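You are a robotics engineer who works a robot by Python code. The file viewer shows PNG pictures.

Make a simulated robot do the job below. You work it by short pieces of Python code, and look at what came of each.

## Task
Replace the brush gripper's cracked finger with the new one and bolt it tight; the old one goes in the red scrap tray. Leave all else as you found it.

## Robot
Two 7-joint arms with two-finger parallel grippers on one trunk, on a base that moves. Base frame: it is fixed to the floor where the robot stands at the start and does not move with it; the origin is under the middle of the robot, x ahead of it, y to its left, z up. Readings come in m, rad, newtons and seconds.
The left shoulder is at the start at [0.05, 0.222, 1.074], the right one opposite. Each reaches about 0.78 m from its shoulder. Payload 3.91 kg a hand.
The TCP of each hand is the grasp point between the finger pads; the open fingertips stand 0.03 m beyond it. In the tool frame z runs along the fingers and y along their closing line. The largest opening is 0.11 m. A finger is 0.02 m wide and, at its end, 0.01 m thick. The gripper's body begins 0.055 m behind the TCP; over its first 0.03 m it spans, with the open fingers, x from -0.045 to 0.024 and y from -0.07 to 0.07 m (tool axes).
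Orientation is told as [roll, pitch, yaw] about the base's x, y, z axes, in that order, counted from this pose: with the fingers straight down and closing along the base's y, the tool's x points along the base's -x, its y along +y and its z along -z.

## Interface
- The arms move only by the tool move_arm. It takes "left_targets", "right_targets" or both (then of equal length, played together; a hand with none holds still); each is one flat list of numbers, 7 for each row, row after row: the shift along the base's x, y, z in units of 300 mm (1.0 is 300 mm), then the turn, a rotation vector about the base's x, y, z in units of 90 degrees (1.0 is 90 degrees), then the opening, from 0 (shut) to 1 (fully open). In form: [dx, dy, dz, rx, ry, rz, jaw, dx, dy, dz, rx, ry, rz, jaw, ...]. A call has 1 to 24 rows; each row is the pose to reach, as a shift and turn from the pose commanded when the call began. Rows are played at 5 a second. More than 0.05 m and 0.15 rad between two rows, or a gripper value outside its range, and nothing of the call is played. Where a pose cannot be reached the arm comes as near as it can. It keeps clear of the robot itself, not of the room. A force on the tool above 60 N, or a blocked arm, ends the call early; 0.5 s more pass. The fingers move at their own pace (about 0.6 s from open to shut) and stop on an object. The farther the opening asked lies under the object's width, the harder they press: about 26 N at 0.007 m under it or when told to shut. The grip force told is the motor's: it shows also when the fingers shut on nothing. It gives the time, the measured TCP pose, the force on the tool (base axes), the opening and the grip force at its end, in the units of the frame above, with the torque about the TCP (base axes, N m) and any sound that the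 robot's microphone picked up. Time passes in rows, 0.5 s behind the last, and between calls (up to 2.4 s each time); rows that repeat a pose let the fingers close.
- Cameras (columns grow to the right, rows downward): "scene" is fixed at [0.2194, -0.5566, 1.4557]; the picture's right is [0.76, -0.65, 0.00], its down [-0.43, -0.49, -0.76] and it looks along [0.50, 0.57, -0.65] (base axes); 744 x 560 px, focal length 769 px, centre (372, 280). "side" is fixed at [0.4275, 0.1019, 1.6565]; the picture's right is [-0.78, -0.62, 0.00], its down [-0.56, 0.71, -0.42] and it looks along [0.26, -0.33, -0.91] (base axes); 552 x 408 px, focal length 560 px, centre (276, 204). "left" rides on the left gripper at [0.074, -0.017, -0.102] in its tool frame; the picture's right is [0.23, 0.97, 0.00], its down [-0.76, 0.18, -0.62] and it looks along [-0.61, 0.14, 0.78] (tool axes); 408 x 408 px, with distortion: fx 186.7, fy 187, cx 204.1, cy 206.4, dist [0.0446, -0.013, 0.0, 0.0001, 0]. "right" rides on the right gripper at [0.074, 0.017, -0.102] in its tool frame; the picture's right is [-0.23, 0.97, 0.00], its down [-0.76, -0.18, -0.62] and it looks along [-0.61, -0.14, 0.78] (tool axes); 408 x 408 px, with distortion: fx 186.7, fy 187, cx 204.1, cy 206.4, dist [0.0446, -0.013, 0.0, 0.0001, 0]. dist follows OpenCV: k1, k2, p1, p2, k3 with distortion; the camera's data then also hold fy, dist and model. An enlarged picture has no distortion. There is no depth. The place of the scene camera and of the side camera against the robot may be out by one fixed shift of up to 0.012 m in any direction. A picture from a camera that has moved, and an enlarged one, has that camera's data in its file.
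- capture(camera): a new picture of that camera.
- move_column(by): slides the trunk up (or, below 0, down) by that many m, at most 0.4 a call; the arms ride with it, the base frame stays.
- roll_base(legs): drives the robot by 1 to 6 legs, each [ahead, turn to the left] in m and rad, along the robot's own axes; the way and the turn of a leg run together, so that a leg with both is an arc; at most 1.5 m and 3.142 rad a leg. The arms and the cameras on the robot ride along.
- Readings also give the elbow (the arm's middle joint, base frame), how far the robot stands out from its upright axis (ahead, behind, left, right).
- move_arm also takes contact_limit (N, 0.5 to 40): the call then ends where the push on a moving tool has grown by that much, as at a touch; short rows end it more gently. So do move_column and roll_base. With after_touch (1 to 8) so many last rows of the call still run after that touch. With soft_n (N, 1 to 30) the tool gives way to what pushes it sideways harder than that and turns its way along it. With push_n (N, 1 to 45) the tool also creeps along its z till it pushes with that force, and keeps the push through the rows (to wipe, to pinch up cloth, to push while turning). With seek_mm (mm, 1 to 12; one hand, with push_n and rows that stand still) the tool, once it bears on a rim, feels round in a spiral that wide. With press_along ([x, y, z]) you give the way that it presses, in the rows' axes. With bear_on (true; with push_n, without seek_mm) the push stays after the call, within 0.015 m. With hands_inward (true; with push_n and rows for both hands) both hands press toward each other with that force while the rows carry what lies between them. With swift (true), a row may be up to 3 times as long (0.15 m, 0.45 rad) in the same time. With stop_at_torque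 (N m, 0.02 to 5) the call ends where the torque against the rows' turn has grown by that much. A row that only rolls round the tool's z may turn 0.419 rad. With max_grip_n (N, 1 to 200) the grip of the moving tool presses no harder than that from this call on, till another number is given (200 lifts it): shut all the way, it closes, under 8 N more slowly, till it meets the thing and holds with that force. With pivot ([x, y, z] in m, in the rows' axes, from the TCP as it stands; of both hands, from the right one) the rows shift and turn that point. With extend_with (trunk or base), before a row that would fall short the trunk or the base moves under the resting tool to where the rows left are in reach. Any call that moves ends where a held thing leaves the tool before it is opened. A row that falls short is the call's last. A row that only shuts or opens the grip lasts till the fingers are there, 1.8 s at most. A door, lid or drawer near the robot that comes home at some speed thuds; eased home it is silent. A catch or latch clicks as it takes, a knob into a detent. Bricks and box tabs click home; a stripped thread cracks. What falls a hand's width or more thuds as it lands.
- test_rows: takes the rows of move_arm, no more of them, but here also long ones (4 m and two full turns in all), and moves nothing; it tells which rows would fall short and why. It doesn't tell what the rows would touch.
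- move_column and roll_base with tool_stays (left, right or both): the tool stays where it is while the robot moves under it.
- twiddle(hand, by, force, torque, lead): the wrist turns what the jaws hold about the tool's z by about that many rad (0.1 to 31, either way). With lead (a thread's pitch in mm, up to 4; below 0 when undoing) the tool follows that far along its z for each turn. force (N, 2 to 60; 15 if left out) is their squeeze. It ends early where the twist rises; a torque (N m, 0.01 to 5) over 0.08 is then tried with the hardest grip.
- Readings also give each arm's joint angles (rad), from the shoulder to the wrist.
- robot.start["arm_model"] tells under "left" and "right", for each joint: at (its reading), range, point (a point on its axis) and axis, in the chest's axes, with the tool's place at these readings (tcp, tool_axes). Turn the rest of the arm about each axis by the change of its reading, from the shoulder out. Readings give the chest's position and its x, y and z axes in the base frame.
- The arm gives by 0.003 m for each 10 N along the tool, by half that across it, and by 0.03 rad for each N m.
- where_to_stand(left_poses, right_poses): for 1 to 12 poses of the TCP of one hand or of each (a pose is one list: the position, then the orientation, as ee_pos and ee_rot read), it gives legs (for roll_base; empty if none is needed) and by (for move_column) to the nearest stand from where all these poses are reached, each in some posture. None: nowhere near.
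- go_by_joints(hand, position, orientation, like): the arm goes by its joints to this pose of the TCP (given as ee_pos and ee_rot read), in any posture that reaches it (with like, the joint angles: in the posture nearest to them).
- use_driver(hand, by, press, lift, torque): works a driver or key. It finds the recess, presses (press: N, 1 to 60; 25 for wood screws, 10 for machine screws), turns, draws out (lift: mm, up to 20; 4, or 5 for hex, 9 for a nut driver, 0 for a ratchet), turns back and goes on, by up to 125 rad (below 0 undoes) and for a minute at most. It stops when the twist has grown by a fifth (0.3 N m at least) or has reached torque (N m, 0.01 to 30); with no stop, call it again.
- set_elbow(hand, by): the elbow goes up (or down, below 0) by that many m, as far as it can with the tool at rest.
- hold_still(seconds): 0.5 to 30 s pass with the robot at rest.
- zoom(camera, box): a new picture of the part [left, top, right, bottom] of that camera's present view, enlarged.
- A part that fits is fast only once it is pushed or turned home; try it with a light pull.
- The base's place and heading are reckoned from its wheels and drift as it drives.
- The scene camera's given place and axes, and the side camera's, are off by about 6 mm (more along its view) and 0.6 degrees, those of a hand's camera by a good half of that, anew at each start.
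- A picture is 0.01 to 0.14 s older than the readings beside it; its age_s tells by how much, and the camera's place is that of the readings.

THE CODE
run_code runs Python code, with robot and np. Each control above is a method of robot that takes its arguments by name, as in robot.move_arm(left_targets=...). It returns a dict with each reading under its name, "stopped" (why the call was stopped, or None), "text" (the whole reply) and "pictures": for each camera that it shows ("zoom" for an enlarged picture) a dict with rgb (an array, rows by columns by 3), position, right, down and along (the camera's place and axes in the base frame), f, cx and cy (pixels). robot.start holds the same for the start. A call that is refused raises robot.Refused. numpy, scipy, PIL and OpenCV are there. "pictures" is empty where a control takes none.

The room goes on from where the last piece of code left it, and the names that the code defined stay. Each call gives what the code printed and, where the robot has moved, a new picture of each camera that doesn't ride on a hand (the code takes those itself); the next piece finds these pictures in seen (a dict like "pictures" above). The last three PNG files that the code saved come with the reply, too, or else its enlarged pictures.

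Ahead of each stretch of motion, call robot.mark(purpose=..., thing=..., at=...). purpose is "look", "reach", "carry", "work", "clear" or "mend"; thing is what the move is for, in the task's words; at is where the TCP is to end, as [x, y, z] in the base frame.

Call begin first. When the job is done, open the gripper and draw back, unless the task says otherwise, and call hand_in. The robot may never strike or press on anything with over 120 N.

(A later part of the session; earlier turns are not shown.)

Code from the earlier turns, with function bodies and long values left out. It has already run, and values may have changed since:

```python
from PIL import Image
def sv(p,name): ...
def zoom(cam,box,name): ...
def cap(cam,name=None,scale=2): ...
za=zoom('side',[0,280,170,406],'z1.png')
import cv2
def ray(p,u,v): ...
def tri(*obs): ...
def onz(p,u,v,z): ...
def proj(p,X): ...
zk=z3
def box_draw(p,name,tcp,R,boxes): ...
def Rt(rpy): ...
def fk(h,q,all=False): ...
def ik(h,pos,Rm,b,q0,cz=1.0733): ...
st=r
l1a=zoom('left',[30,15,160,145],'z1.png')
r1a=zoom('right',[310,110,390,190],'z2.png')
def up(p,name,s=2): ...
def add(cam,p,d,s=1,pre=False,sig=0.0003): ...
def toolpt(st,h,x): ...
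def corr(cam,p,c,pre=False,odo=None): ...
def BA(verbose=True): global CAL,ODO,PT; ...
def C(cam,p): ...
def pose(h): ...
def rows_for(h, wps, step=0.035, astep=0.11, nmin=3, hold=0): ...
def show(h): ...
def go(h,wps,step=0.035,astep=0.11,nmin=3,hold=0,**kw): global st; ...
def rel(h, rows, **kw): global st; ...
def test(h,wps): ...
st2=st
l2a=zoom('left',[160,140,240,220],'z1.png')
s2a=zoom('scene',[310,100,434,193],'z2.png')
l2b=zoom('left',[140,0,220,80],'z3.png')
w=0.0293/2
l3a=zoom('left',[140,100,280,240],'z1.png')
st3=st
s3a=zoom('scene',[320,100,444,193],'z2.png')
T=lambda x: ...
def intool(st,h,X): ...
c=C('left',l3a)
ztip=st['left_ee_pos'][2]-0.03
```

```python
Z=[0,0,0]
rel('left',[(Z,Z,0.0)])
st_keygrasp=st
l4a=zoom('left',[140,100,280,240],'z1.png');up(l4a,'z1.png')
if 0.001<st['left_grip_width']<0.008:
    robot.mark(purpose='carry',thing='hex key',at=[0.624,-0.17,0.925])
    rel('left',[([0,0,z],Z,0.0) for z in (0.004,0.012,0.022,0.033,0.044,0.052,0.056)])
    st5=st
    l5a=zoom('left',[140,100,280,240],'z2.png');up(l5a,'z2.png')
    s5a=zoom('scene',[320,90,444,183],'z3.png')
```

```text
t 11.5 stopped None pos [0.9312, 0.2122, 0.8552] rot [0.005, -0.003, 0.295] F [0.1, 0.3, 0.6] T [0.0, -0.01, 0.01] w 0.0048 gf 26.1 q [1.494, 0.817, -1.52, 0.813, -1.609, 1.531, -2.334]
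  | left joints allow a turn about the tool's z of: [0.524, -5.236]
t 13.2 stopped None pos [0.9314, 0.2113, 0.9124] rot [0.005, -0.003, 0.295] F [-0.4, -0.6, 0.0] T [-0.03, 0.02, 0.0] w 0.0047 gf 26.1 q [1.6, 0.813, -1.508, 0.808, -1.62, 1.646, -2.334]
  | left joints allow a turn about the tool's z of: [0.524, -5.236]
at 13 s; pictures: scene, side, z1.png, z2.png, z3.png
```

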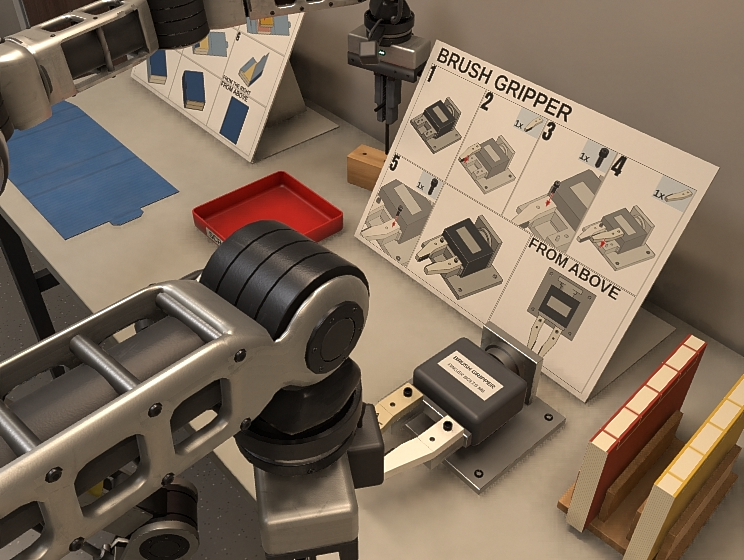

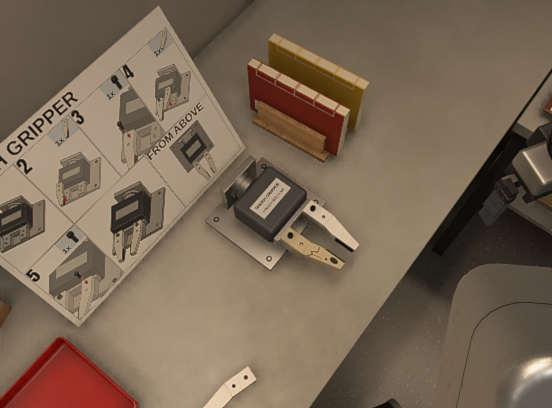

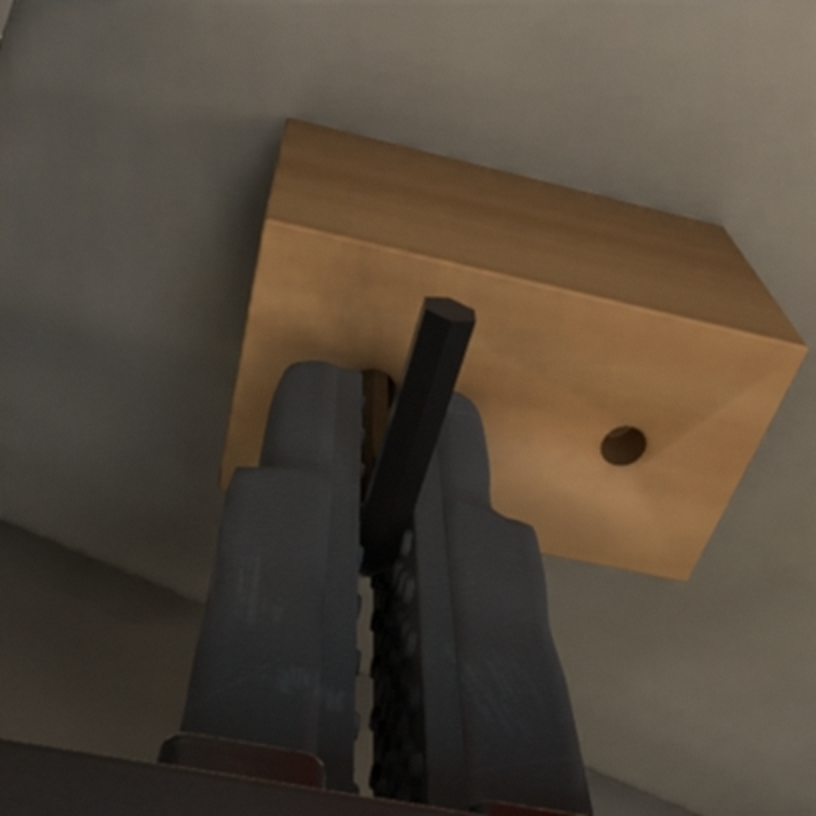

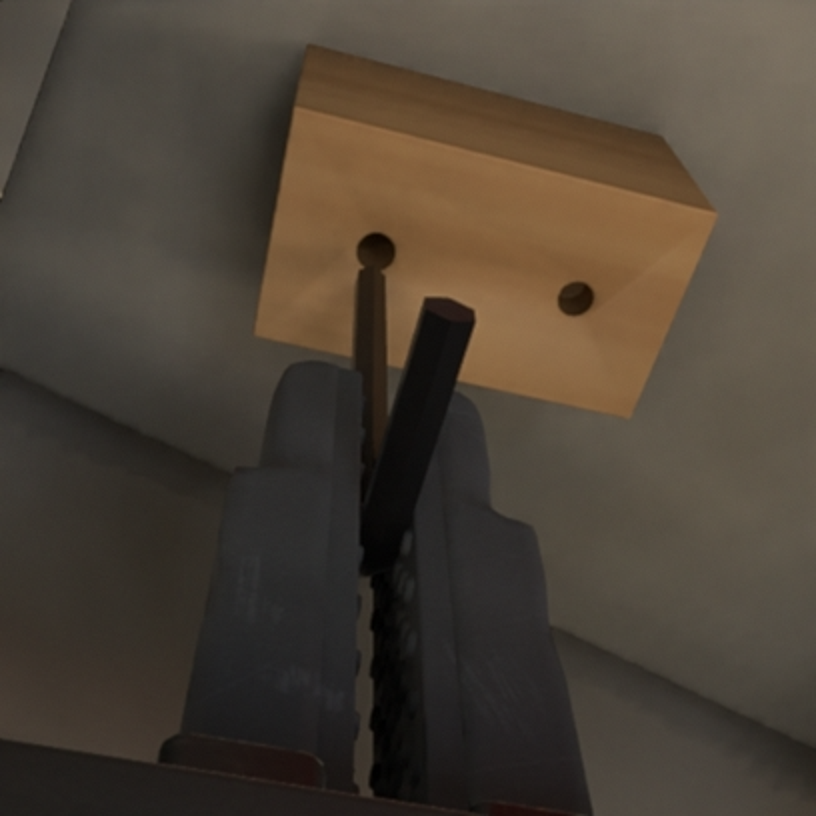

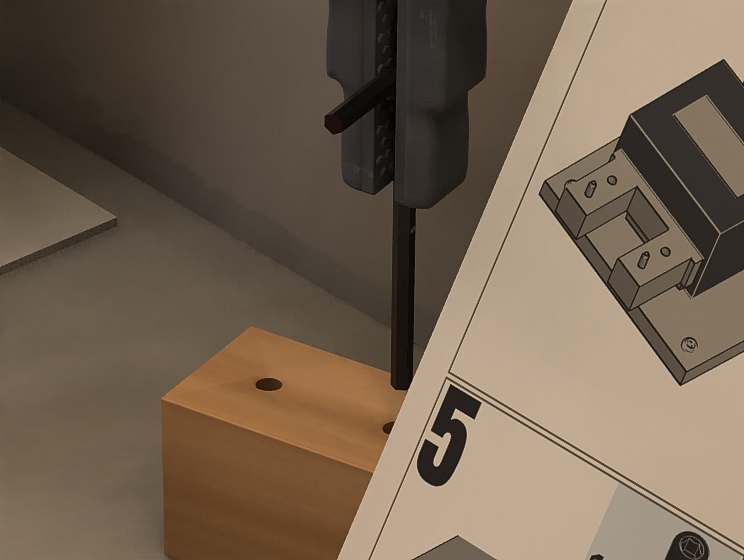

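```python
add('left',l5a,dict(blk_b=(663,135),blk_b2=(308,44),blk_t=(294,107),hole2=(575.5,298.5),keyhole=(376,251),blk_t1=(717,213),blk_t2=(630,418)),2,sig=0.0003)
BA(False)
for k in ('bolt','pin','keyhole'):print(k,PT[k])
X,e=tri((C('left',l5a),371.5/2,274/2),(C('scene',s5a),402,385));print(intool(st,'left',X),e)
def ortho(p,c,half=0.01,n=600,gamma=1.0,gain=1.0):
    # top view on plane z=c[2]; picture up=+x, left=+y
    g=np.linspace(half,-half,n);XX,YY=np.meshgrid(g,g,indexing='ij')
    D=np.stack([XX+c[0],YY+c[1],np.full_like(XX,c[2])],-1)-p['position']
    zz=D@p['along'];u=p['cx']+p['f']*(D@p['right'])/zz;v=p['cy']+p['f']*(D@p['down'])/zz
    im=cv2.remap(p['rgb'],(u-0.5).astype('f4'),(v-0.5).astype('f4'),cv2.INTER_CUBIC)
    return (np.clip(gain*(im/255.)**gamma,0,1)*255).astype('u1')
sb=zoom('scene',[377,369,439,416],'z1.png');db=zoom('side',[267,218,313,252],'z2.png')
ims=[ortho(C(c,p),PT['bolt'],0.008,400,0.6,2.5) for c,p in (('scene',sb),('side',db),('left',l1a),('right',r1a))]
Image.fromarray(np.vstack([np.hstack(ims[:2]),np.hstack(ims[2:])])).save('z3.png')
```

```text
bolt [ 0.6236 -0.1702  0.8322]
pin [ 0.6016 -0.1706  0.8265]
keyhole [0.9317 0.2135 0.8089]
[-0.0003 -0.      0.0898] [0.0004 0.0004]
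at 13 s; pictures: z1.png, z2.png, z3.png
```

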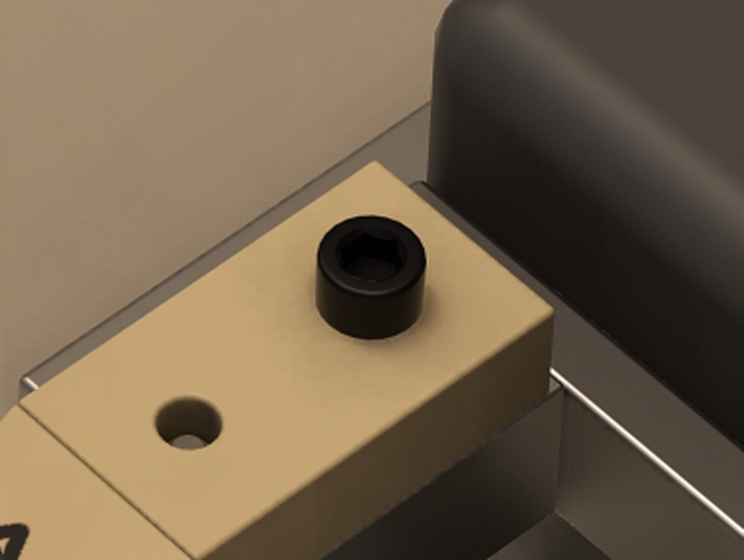

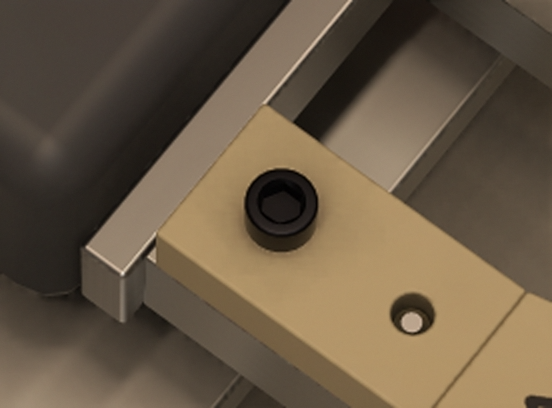

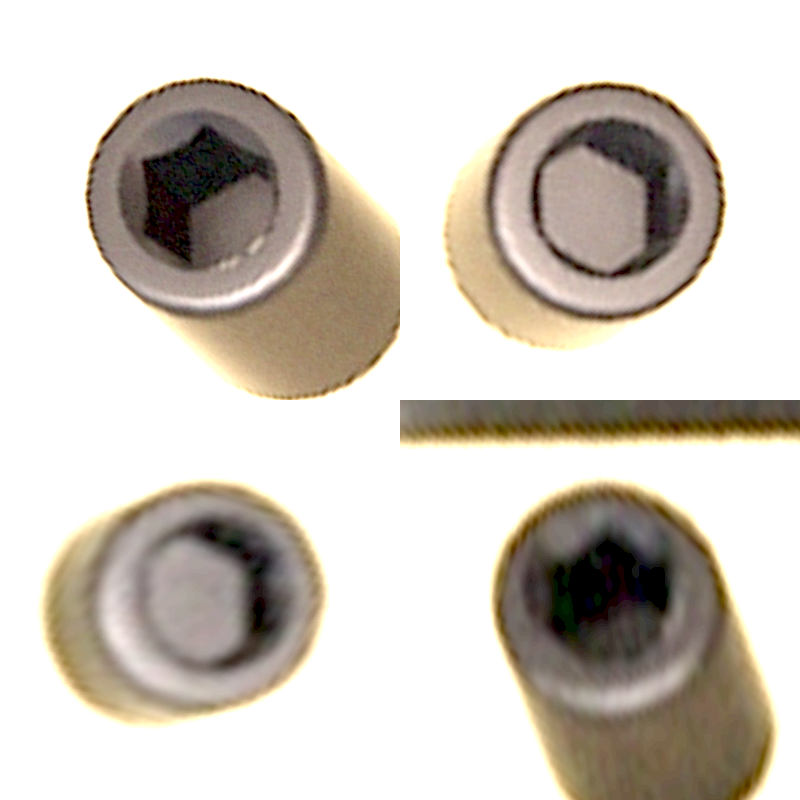

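```python
robot.mark(purpose='carry',thing='hex key',at=[0.6236,-0.1702,0.929])
go('left',[([0.82,0.205,0.935],[0,0,0.26],0),([0.70,0.07,0.96],[0,0,0.12],0),([0.6236,-0.155,0.952],[0,0,0],0),([0.6234,-0.1702,0.930],[0,0,0],0)])
def look3(h='left'):
    a=zoom(h,[165,110,245,190],'z1.png');up(a,'z1.png')
    b=zoom('scene',[346,330,470,423],'z2.png')
    o='right' if h=='left' else 'left'
    p=cap(o);u,v=proj(C(o,p),PT['bolt']+[0,0,0.015]);u=int(np.clip(u,35,373));v=int(np.clip(v,35,373))
    c=zoom(o,[u-35,v-35,u+35,v+35],'z3.png');up(c,'z3.png')
    return a,b,c
l6,s6,r6=look3();st6=st
```

```text
t 17.4 stopped None pos [0.6227, -0.1685, 0.9301] rot [-0.002, 0.002, 0.005] F [-0.2, 0.8, 0.4] T [0.0, 0.01, 0.02] w 0.0047 gf 25.9 q [1.655, 0.063, -1.536, 1.232, -1.503, 1.635, -1.445]
  | left joints allow a turn about the tool's z of: [1.396, -4.363]
at 17 s; pictures: scene, side, z1.png, z2.png, z3.png
```

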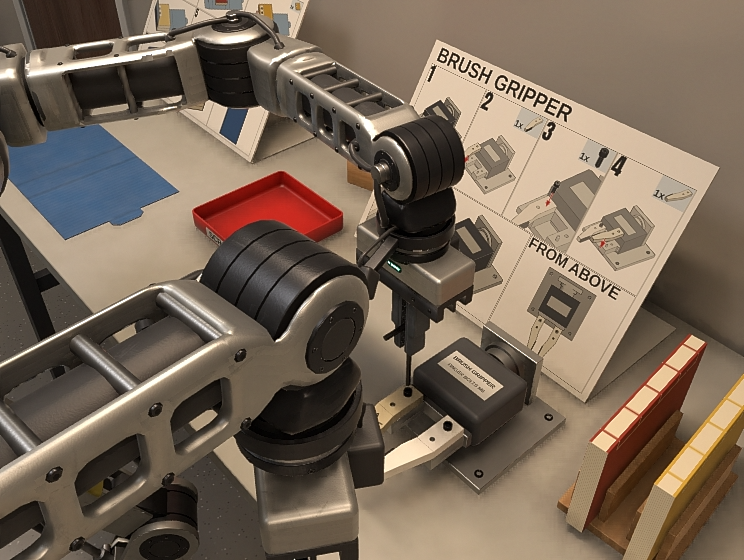

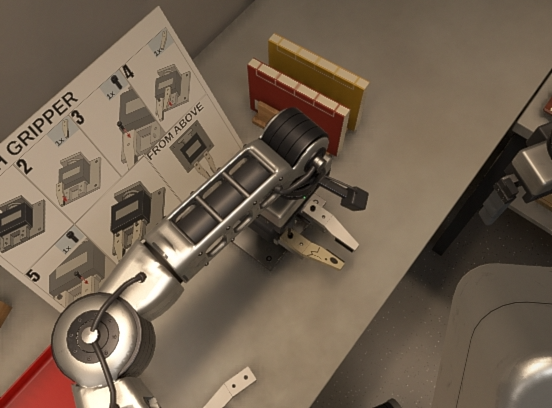

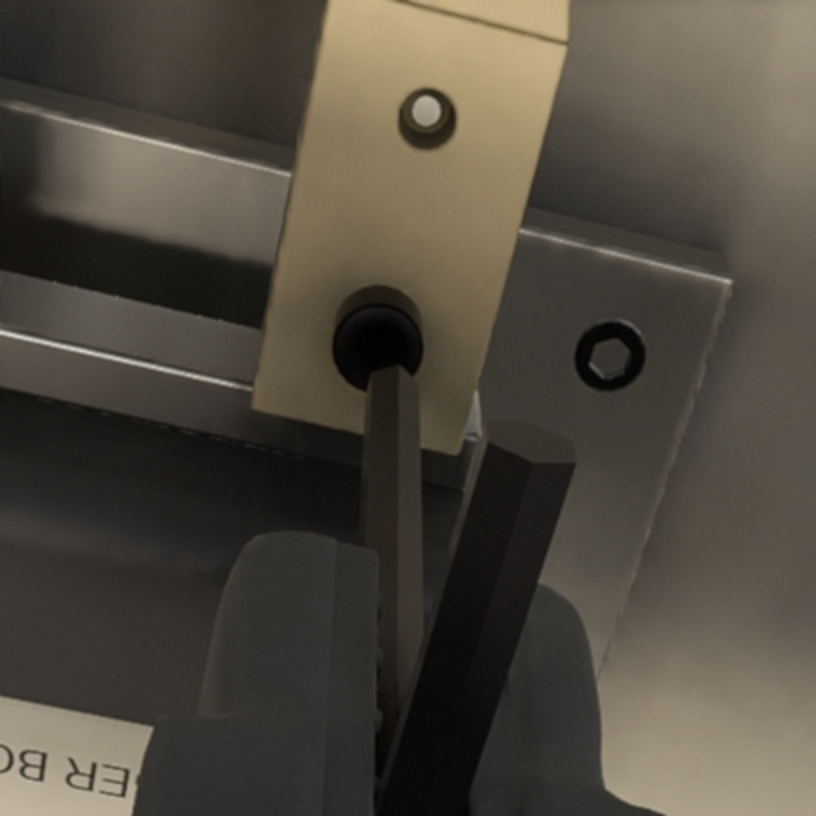

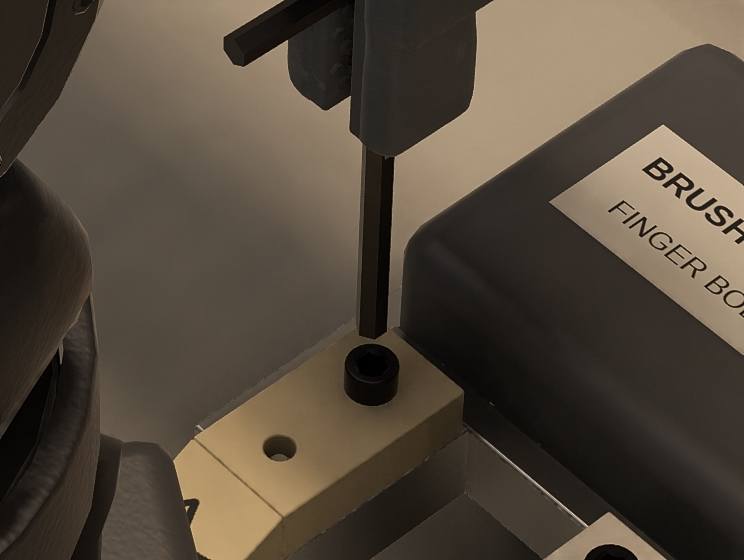

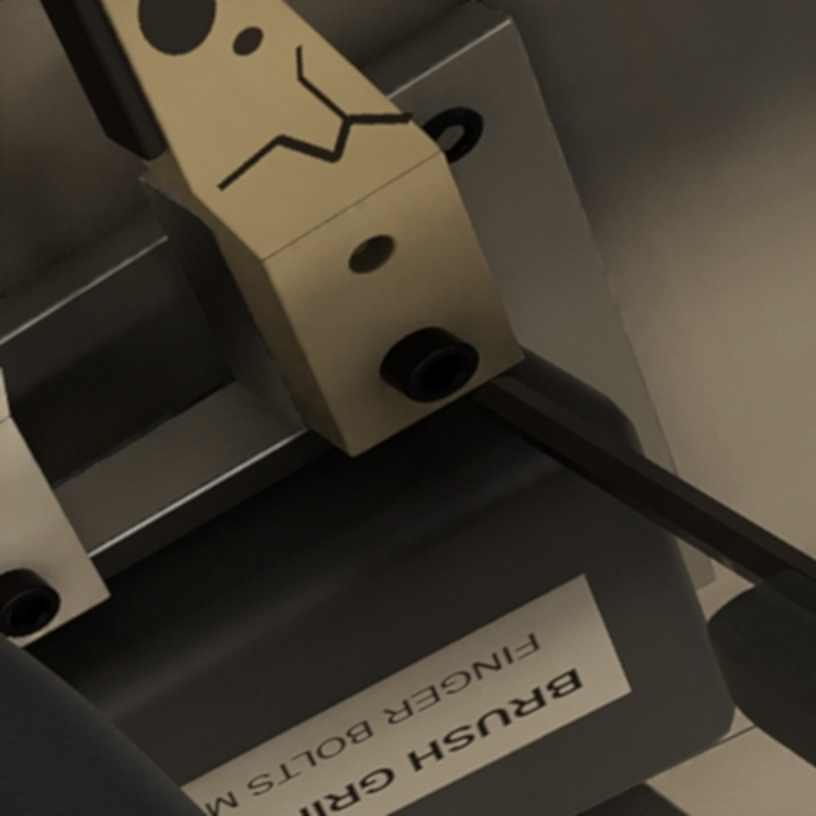

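```python
add('left',l6,dict(bolt=(378,348),pin=(427.5,119),k_out=(568,43),c_in_back=(252,408),c_out_back=(459,455)),2,sig=0.0002)
BA(False)
cl,cs,cr=C('left',l6),C('scene',s6),C('right',r6)
tip,e=tri((cl,393/2,384/2),(cs,373,329));b,e2=tri((cl,378/2,348/2),(cs,371.5,362))
print(tip,e,b,e2,b-tip,PT['bolt'],intool(st,'left',tip))
print(2*proj(cr,tip),2*proj(cr,b))
```

```text
[ 0.6233 -0.1688  0.8391] [0.0004 0.0004] [ 0.6218 -0.1707  0.8331] [0.0001 0.0001] [-0.0015 -0.0018 -0.006 ] [ 0.6221 -0.1704  0.8321] [-0.0008 -0.0002  0.091 ]
[491.0524 392.0535] [445.6342 375.127 ]
at 17 s; pictures: none, as the robot has not moved
```

```python
robot.mark(purpose='work',thing='finger bolt',at=[0.6218,-0.1703,0.926])
rel('left',[([-0.0012,-0.0019,-0.001],Z,0)])
st=robot.use_driver(hand='left',by=-44,press=10,lift=5);show('left')
l7,s7,r7=look3();st7=st
```

```text
t 17.9 stopped None pos [0.6217, -0.1707, 0.9286] rot [-0.002, 0.002, 0.003] F [0.0, 0.3, -0.4] T [-0.02, 0.0, 0.01] w 0.0047 gf 26.5 q [1.653, 0.058, -1.538, 1.229, -1.504, 1.632, -1.445]
  | left joints allow a turn about the tool's z of: [1.396, -4.363]
t 80.2 stopped None pos [0.6228, -0.1704, 0.9305] rot [0.005, 0.019, -2.392] F [0.2, 0.0, 0.0] T [-0.02, -0.01, -0.02] w 0.0047 gf 26.1 q [1.674, 0.049, -1.564, 1.227, -1.494, 1.63, 2.447]
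  | turned: -6.824
at 80 s; pictures: scene, side, z1.png, z2.png, z3.png
```

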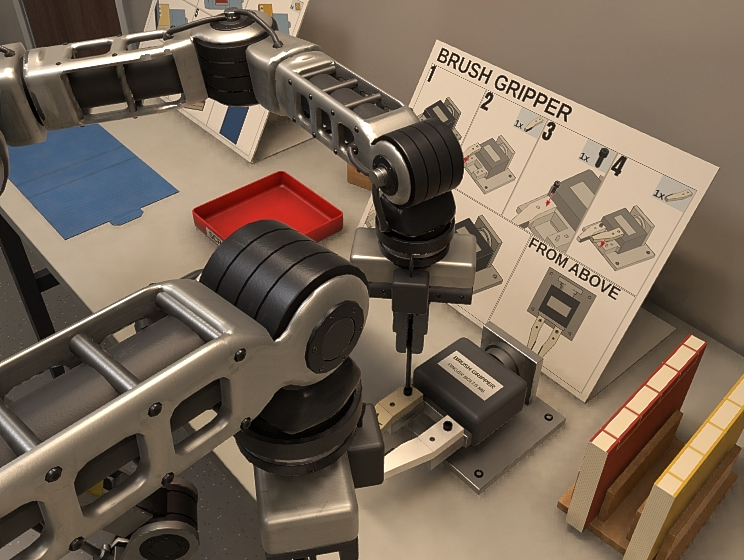

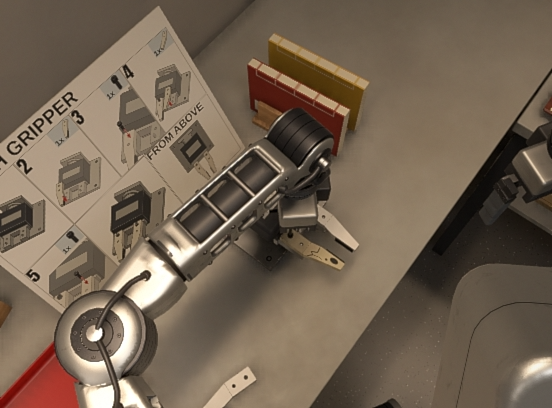

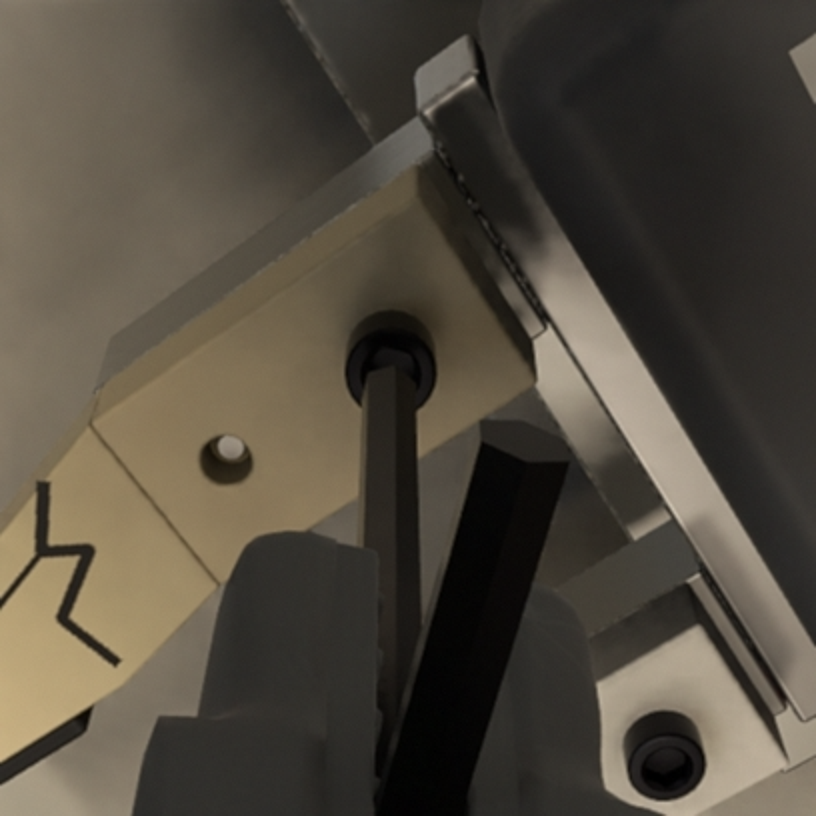

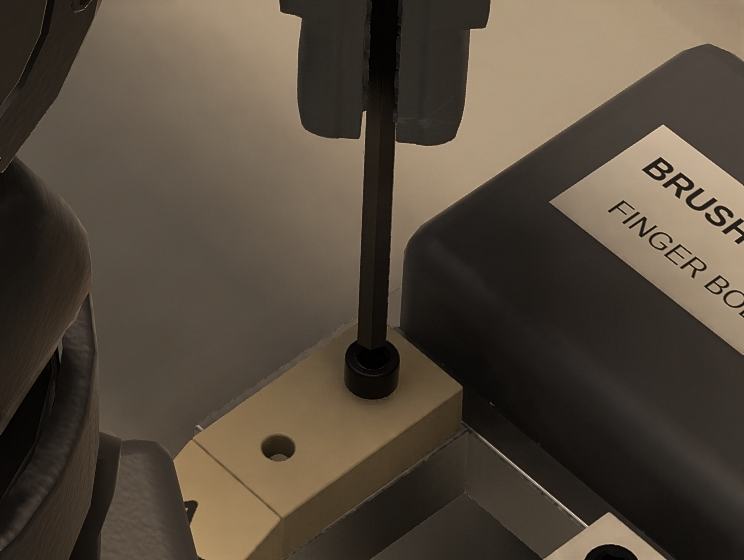

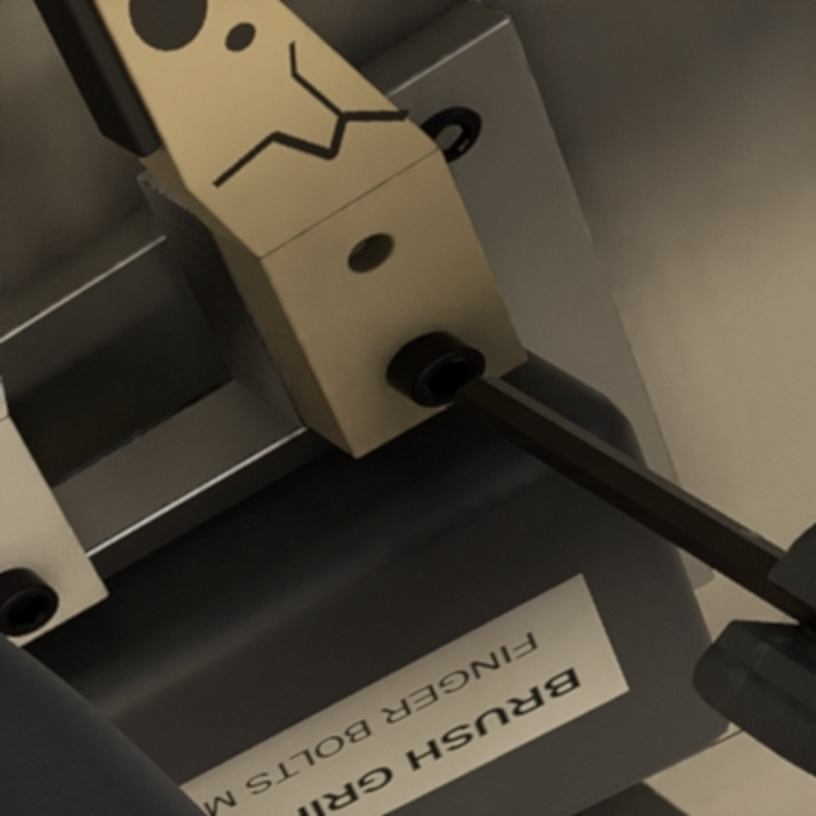

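```python
add('left',l7,dict(bolt2=(667,767)),2,sig=0.0003)
cl=C('left',l7);cd=C('side',db);cs=C('scene',s7);cr=C('right',r7)
print('bolt2 in l7',2*proj(cl,PT['bolt2']),'pin',2*proj(cl,PT['pin']))
print('rail front',tri((cl,419/2,112/2),(cd,123,276),(C('left',l1a),757/2,708/2)),'rail back',tri((cl,475/2,75/2),(cd,82,246),(C('scene',sb),424,181)))
print('label',tri((cs,549,203),(cr,585/2,574/2)),tri((cs,665,124),(cr,629/2,688/2)))
print(PT['bolt'],PT['c_out_back'])
ims=[ortho(C(c,p),[0.63,-0.17,z],0.03,400,0.8,1.5) for c,p,z in (('side',db,0.815),('left',l7,0.815),('left',l7,0.835),('left',l1a,0.815))]
Image.fromarray(np.vstack([np.hstack(ims[:2]),np.hstack(ims[2:])])).save('z3.png')
```

```text
bolt2 in l7 [646.0894 760.7959] pin [205.1282 453.5558]
rail front (array([ 0.6393, -0.1554,  0.8146]), array([0.0014, 0.0029, 0.0037])) rail back (array([ 0.6442, -0.1558,  0.813 ]), array([0.0016, 0.0008, 0.0009]))
label (array([ 0.6713, -0.1651,  0.8354]), array([0.0004, 0.0004])) (array([ 0.7028, -0.1642,  0.8336]), array([0.0001, 0.0001]))
[ 0.6221 -0.1704  0.8321] [ 0.634  -0.1585  0.8262]
at 80 s; pictures: z3.png
```

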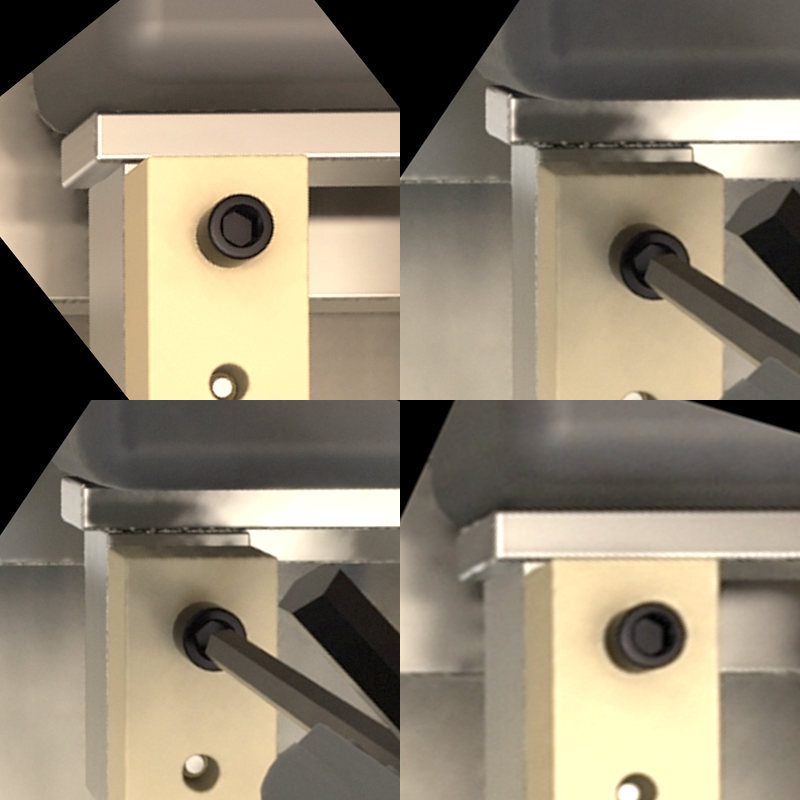

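```python
add('left',l7,dict(pin=(227,459)),2,sig=0.0003)
BA(False);print(PT['bolt'],PT['keyhole'],CAL['left'])
robot.mark(purpose='carry',thing='hex key',at=[0.9312,0.2122,0.856])
y0=st['left_ee_rot'][2]
wps=[([0.622,-0.165,0.955],[0,0,y0-0.35],0),([0.70,0.06,0.965],[0,0,y0-2.0],0),([0.81,0.203,0.94],[0,0,y0-3.2],0)]
a=np.array(rows_for('left',wps)).reshape(-1,7);print(len(a),a[-3:,3:6]*np.pi/2)
def rows_unwrap(rows):
    a=np.array(rows).reshape(-1,7);prev=np.zeros(3)
    for r in a:
        v=r[3:6]
        if np.linalg.norm(v-prev)>2: r[3:6]=v*(1-4/np.linalg.norm(v))
        prev=r[3:6].copy()
    return [float(x) for x in a.ravel()]
_rf=rows_for
def rows_for(*a,**k): return rows_unwrap(_rf(*a,**k))
go('left',wps)
if st['stopped'] is None:
    go('left',[([0.89,0.2115,0.922],[0.002,-0.002,0.31],0),([0.9312,0.2120,0.907],[0.005,-0.003,0.295],0)],step=0.03)
l8=zoom('left',[165,110,245,190],'z1.png');up(l8,'z1.png');s8=zoom('scene',[320,90,444,183],'z2.png');st8=st
```

```text
[ 0.6224 -0.1713  0.833 ] [0.9321 0.2124 0.8089] [ 0.0002  0.0022  0.0005  0.0016  0.0024 -0.0006]
24 [[ 0.0256  0.0154 -3.0412]
 [-0.0272 -0.0144  3.1335]
 [-0.0271 -0.0135  3.0831]]
t 85.4 stopped None pos [0.8106, 0.2024, 0.9385] rot [-0.001, 0.0, 0.694] F [0.0, 0.1, -0.3] T [0.0, -0.03, 0.0] w 0.0047 gf 26.4 q [1.583, 1.143, -1.407, 1.592, -1.562, 1.745, -1.482]
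  | left joints allow a turn about the tool's z of: [1.396, -4.363]
t 87.2 stopped None pos [0.9308, 0.212, 0.9074] rot [0.004, -0.004, 0.295] F [0.5, -0.2, -0.8] T [0.01, 0.0, 0.02] w 0.0047 gf 26.6 q [1.559, 0.819, -1.436, 0.822, -1.669, 1.658, -2.33]
  | left joints allow a turn about the tool's z of: [0.524, -5.236]
at 87 s; pictures: scene, side, z1.png, z2.png
```

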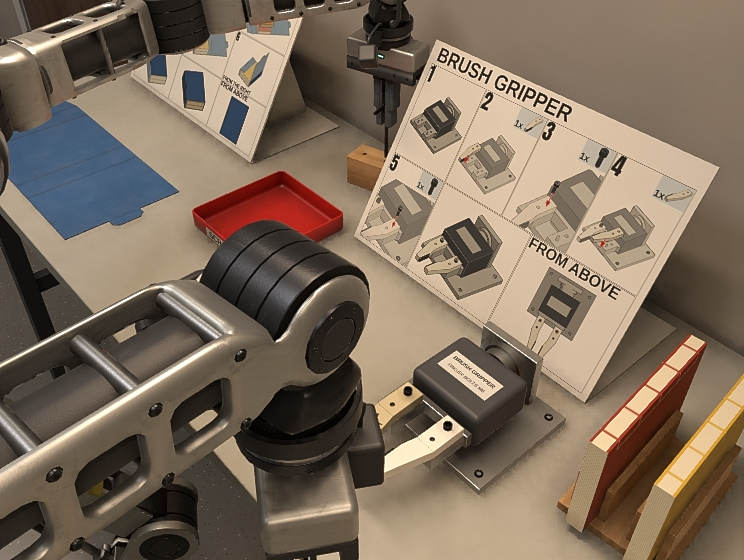

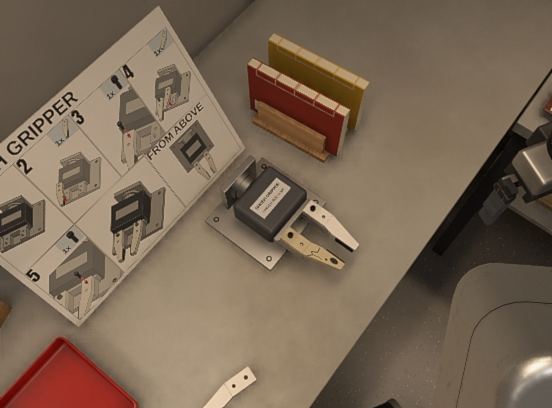

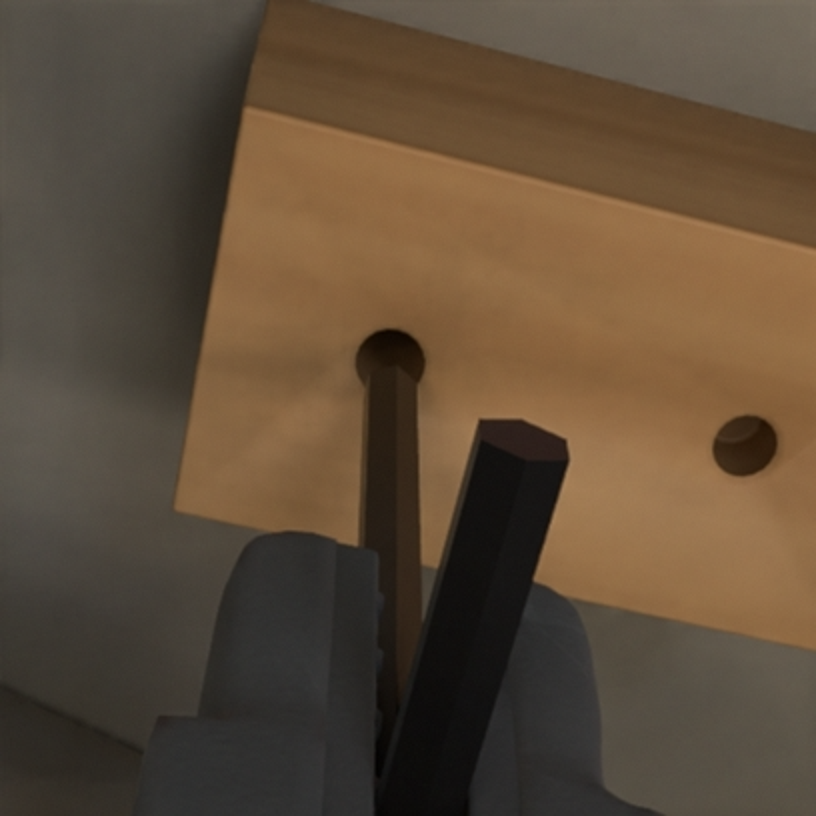

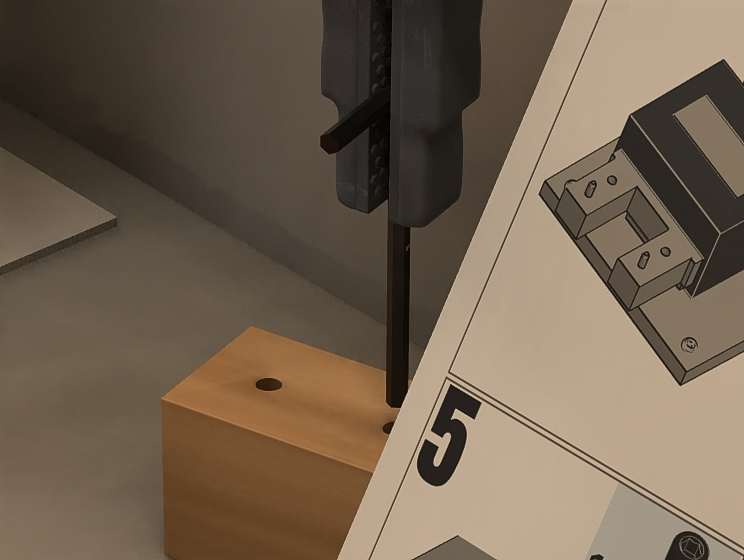

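```python
rel('left',[([0.0002,0,-z],Z,0.0) for z in np.linspace(0.005,0.0518,11)],contact_limit=4)
s9=zoom('scene',[320,90,444,183],'z2.png')
if st['left_ee_pos'][2]<0.859:
    st_keyrel=st
    robot.mark(purpose='clear',thing='hex key',at=[0.72,0.10,0.95])
    rel('left',[(Z,Z,0.3)])
    go('left',[([0.929,0.212,0.90],[0,0,0.295],0.3),([0.82,0.205,0.93],[0,0,0.26],0.35),([0.70,0.12,0.95],[0,0,0.1],0.4)])
    s9=zoom('scene',[320,90,444,183],'z2.png')
    L9=cap('left','l.png');st9=st
test('right',[([0.55,-0.22,0.96],[0,0,-0.2],0.3),([0.6224,-0.1713,0.90],[0,0,0],0.25),([0.6224,-0.1713,0.86],[0,0,0],0.25)])
B=[st['chest position'][0],st['chest position'][1],np.arctan2(st['chest axes'][1][0],st['chest axes'][0][0])]
B[2]=-abs(B[2]);print(B,st['chest position'])
for q0 in ([1.5,0.8,-1.5,1.6,-1.5,1.6,-1],[2.2,0.5,-2.2,1.6,-1.2,1.2,-1],[2.0,0.7,-2,1.6,-1.3,1.3,1]):
    print(ik('right',[0.6224,-0.1713,0.86],Rt([0,0,0]),B,np.array(q0)))
```

```text
t 89.7 stopped None pos [0.9289, 0.2145, 0.8552] rot [0.003, -0.005, 0.287] F [0.1, -1.4, 0.0] T [0.0, -0.03, 0.01] w 0.0047 gf 26.1 q [1.459, 0.82, -1.44, 0.824, -1.665, 1.553, -2.337]
  | left joints allow a turn about the tool's z of: [0.524, -5.236]
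t 90.3 stopped None pos [0.929, 0.2144, 0.8552] rot [0.003, -0.005, 0.287] F [0.3, 0.1, 0.2] T [0.0, 0.01, 0.02] w 0.0326 gf 0.0 q [1.459, 0.82, -1.442, 0.824, -1.665, 1.553, -2.337]
  | left joints allow a turn about the tool's z of: [0.524, -5.236]
t 92.9 stopped None pos [0.7022, 0.1187, 0.951] rot [0.003, -0.004, 0.104] F [0.3, 0.3, -0.5] T [-0.03, 0.02, 0.03] w 0.0426 gf 0.0 q [1.59, 1.028, -1.365, 1.958, -1.48, 1.777, -1.58]
  | left joints allow a turn about the tool's z of: [1.396, -4.538]
right hand would fall short: row 8, 9, 10, 11, 12, 13 (row 8: joint 1, 2 at its end (1 is at the shoulder); short by 0.015 m and 0.017 rad; another posture of the arm reaches the last pose; with extend_with the robot looks for a place from which the rows are in reach)
[0.2267, 0.0991, np.float64(-0.5180546282739344)] [0.2267, 0.0991, 1.0733]
(array([ 1.5213,  0.3042, -1.5778,  1.4445, -1.615 ,  1.5431, -2.5187]), np.float64(6.941114372883813e-06), array([ 0.3769, -0.323 ,  1.0588]))
(array([ 1.8341,  0.2323, -2.0281,  1.4444, -1.2485,  1.2263, -2.5637]), np.float64(7.055767345970198e-06), array([ 0.3832, -0.3047,  1.1412]))
(array([ 2.0765,  0.0165, -2.5656,  1.3062, -0.4122,  0.9715,  3.002 ]), np.float64(0.014896122622266758), array([ 0.3964, -0.2466,  1.2029]))
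at 93 s; pictures: scene, side, z2.png, l.png
```

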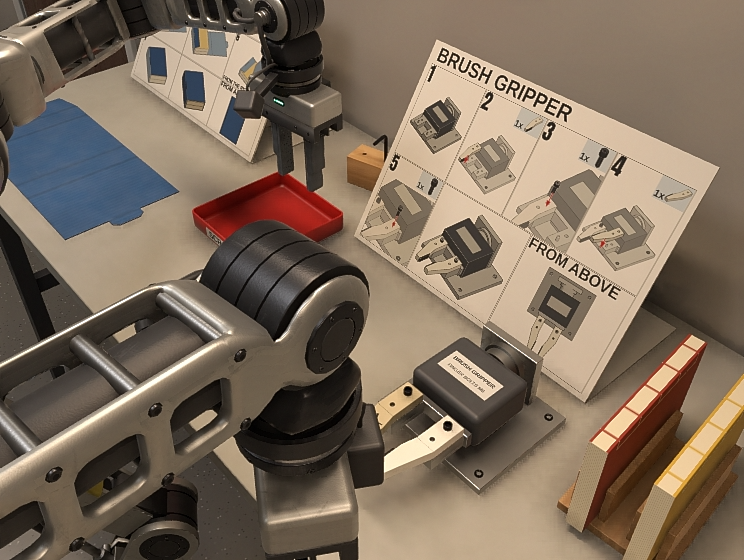

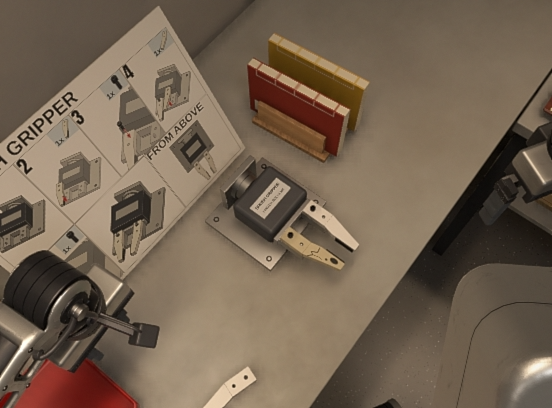

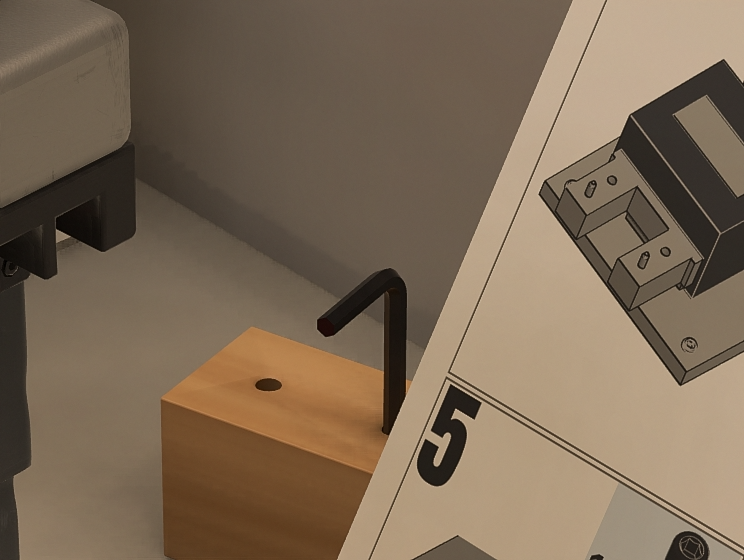

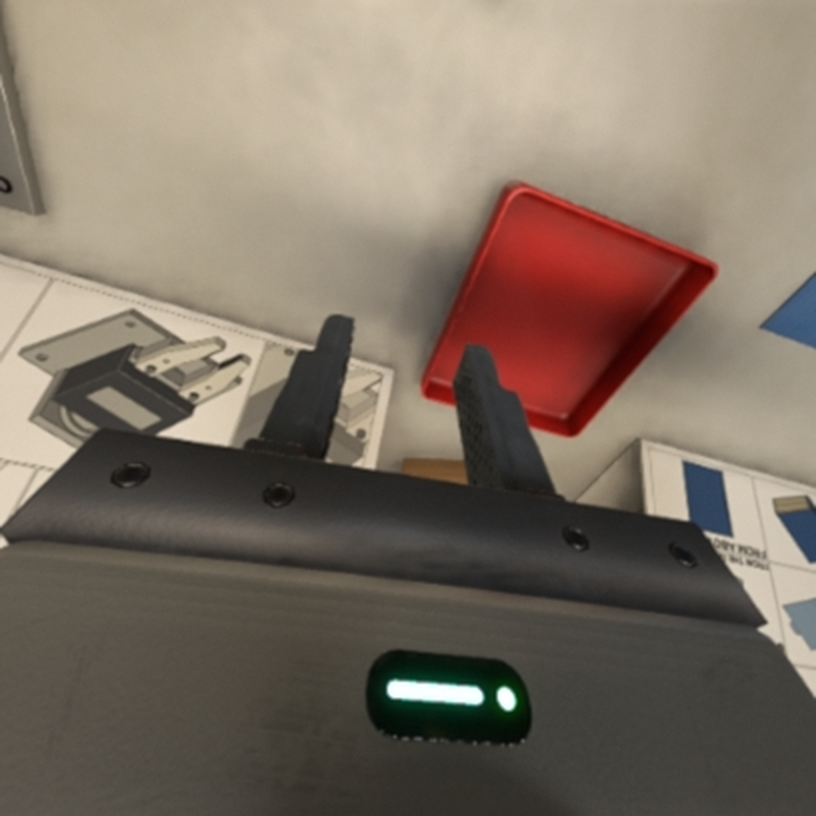

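```python
robot.mark(purpose='reach',thing='finger bolt',at=[0.6224,-0.1713,0.859])
q,e,el=ik('right',[0.60,-0.175,0.97],Rt([0,0,-0.7]),B,np.array([2.1,0.25,-2.1,1.45,-1.2,1.3,-1.85]));print(q,e,el)
st=robot.go_by_joints(hand='right',position=[0.60,-0.175,0.97],orientation=[0,0,-0.7],like=[float(x) for x in q]);show('right')
R10=cap('right','r.png');st10=st
u,v=proj(C('right',R10),PT['pin']);r10=zoom('right',[int(u)-65,int(v)-55,int(u)+35,int(v)+45],'z1.png');up(r10,'z1.png')
```

```text
[ 2.0933  0.2961 -2.007   1.5209 -1.0478  1.3591 -1.9031] 4.504745509701586e-07 [ 0.3476 -0.3057  1.2107]
t 98.2 stopped None pos [0.6007, -0.1755, 0.9701] rot [0.0, 0.0, -0.701] F [-0.1, -0.4, -0.2] T [-0.03, -0.01, 0.01] w 0.1101 gf 0.1 q [2.093, 0.295, -2.007, 1.518, -1.047, 1.36, -1.899]
at 98 s; pictures: scene, side, r.png, z1.png
```

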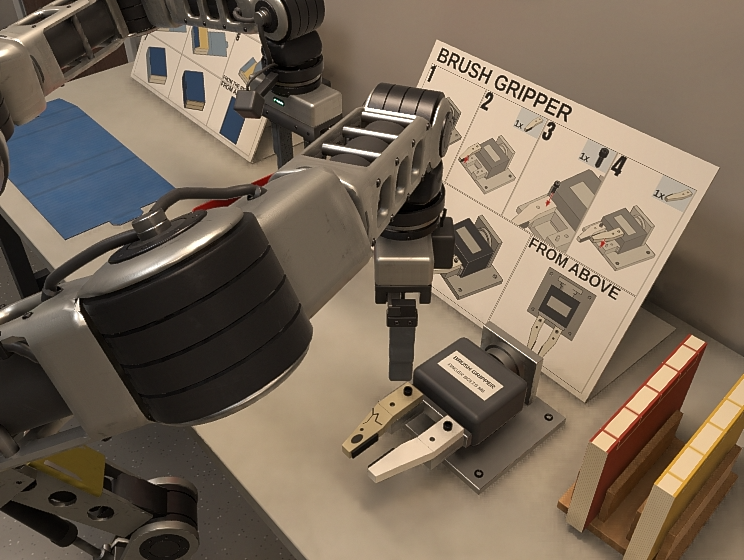

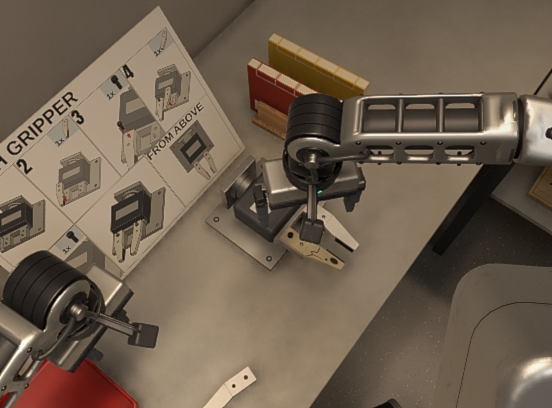

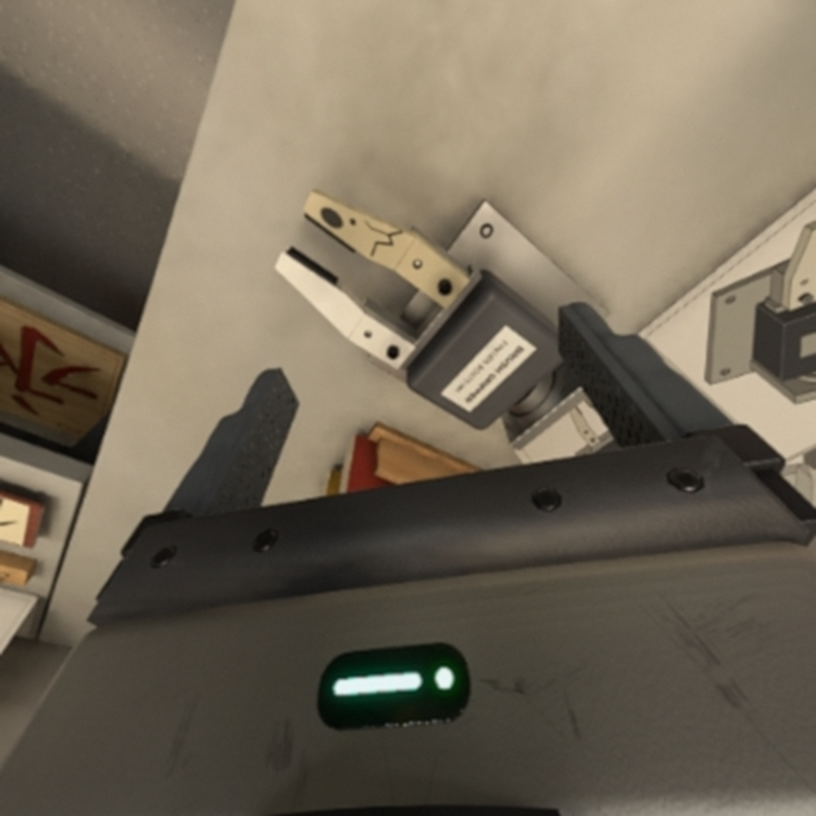

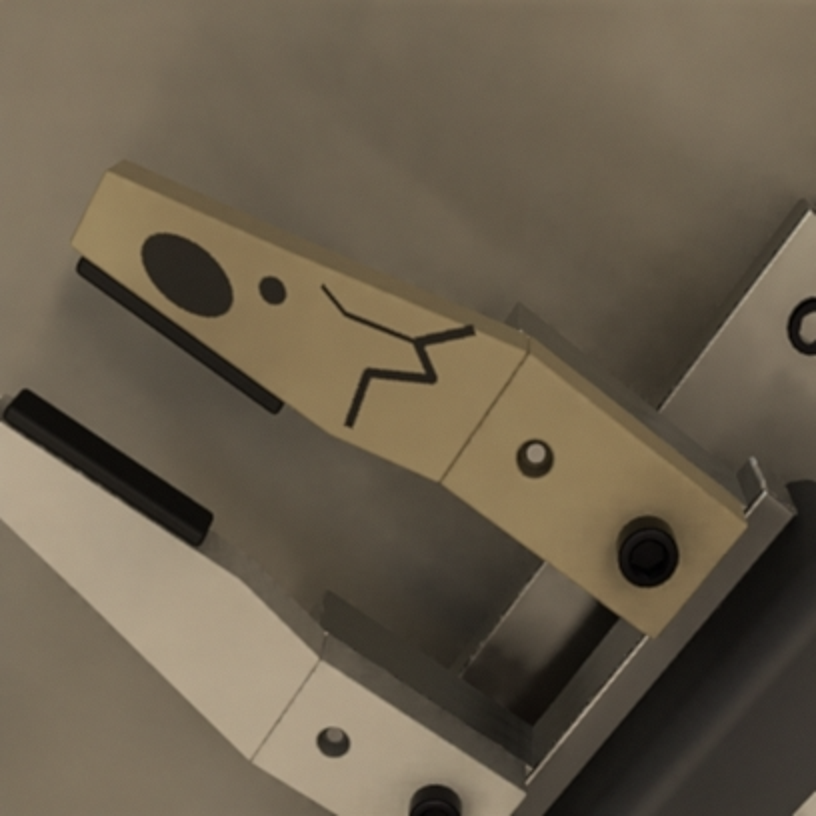

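```python
add('right',r10,dict(pin=(535,459),pin2=(333.5,742),k2_in=(321,659),k2_out=(251,760)),2,sig=0.0003)
BA(False);print(PT['bolt'],PT['pin'],CAL['right'])
b=onz(C('right',r10),648/2,557/2,PT['bolt'][2]+0.001);print(b)
go('right',[([b[0],b[1],0.905],[0,0,-0.7],0.25),([b[0],b[1],0.870],[0,0,-0.7],0.17)],step=0.025,hold=1)
def lookR():
    a=zoom('right',[170,130,250,210],'z1.png');up(a,'z1.png')
    b=zoom('scene',[346,330,470,423],'z2.png')
    return a,b
r11,s11=lookR();st11=st
```

```text
[ 0.6224 -0.1713  0.8328] [ 0.6004 -0.1717  0.8272] [-0.0032 -0.0016 -0.0031  0.0001 -0.0054  0.0047]
[ 0.6225 -0.1717  0.8338]
t 100.1 stopped None pos [0.621, -0.1715, 0.8685] rot [-0.002, 0.003, -0.698] F [-0.1, -0.1, 0.0] T [0.02, 0.0, -0.02] w 0.0194 gf 0.1 q [1.901, 0.209, -2.096, 1.449, -1.166, 1.19, -1.89]
  | right joints allow a turn about the tool's z of: [5.061, -1.047]
at 100 s; pictures: scene, side, z1.png, z2.png
```

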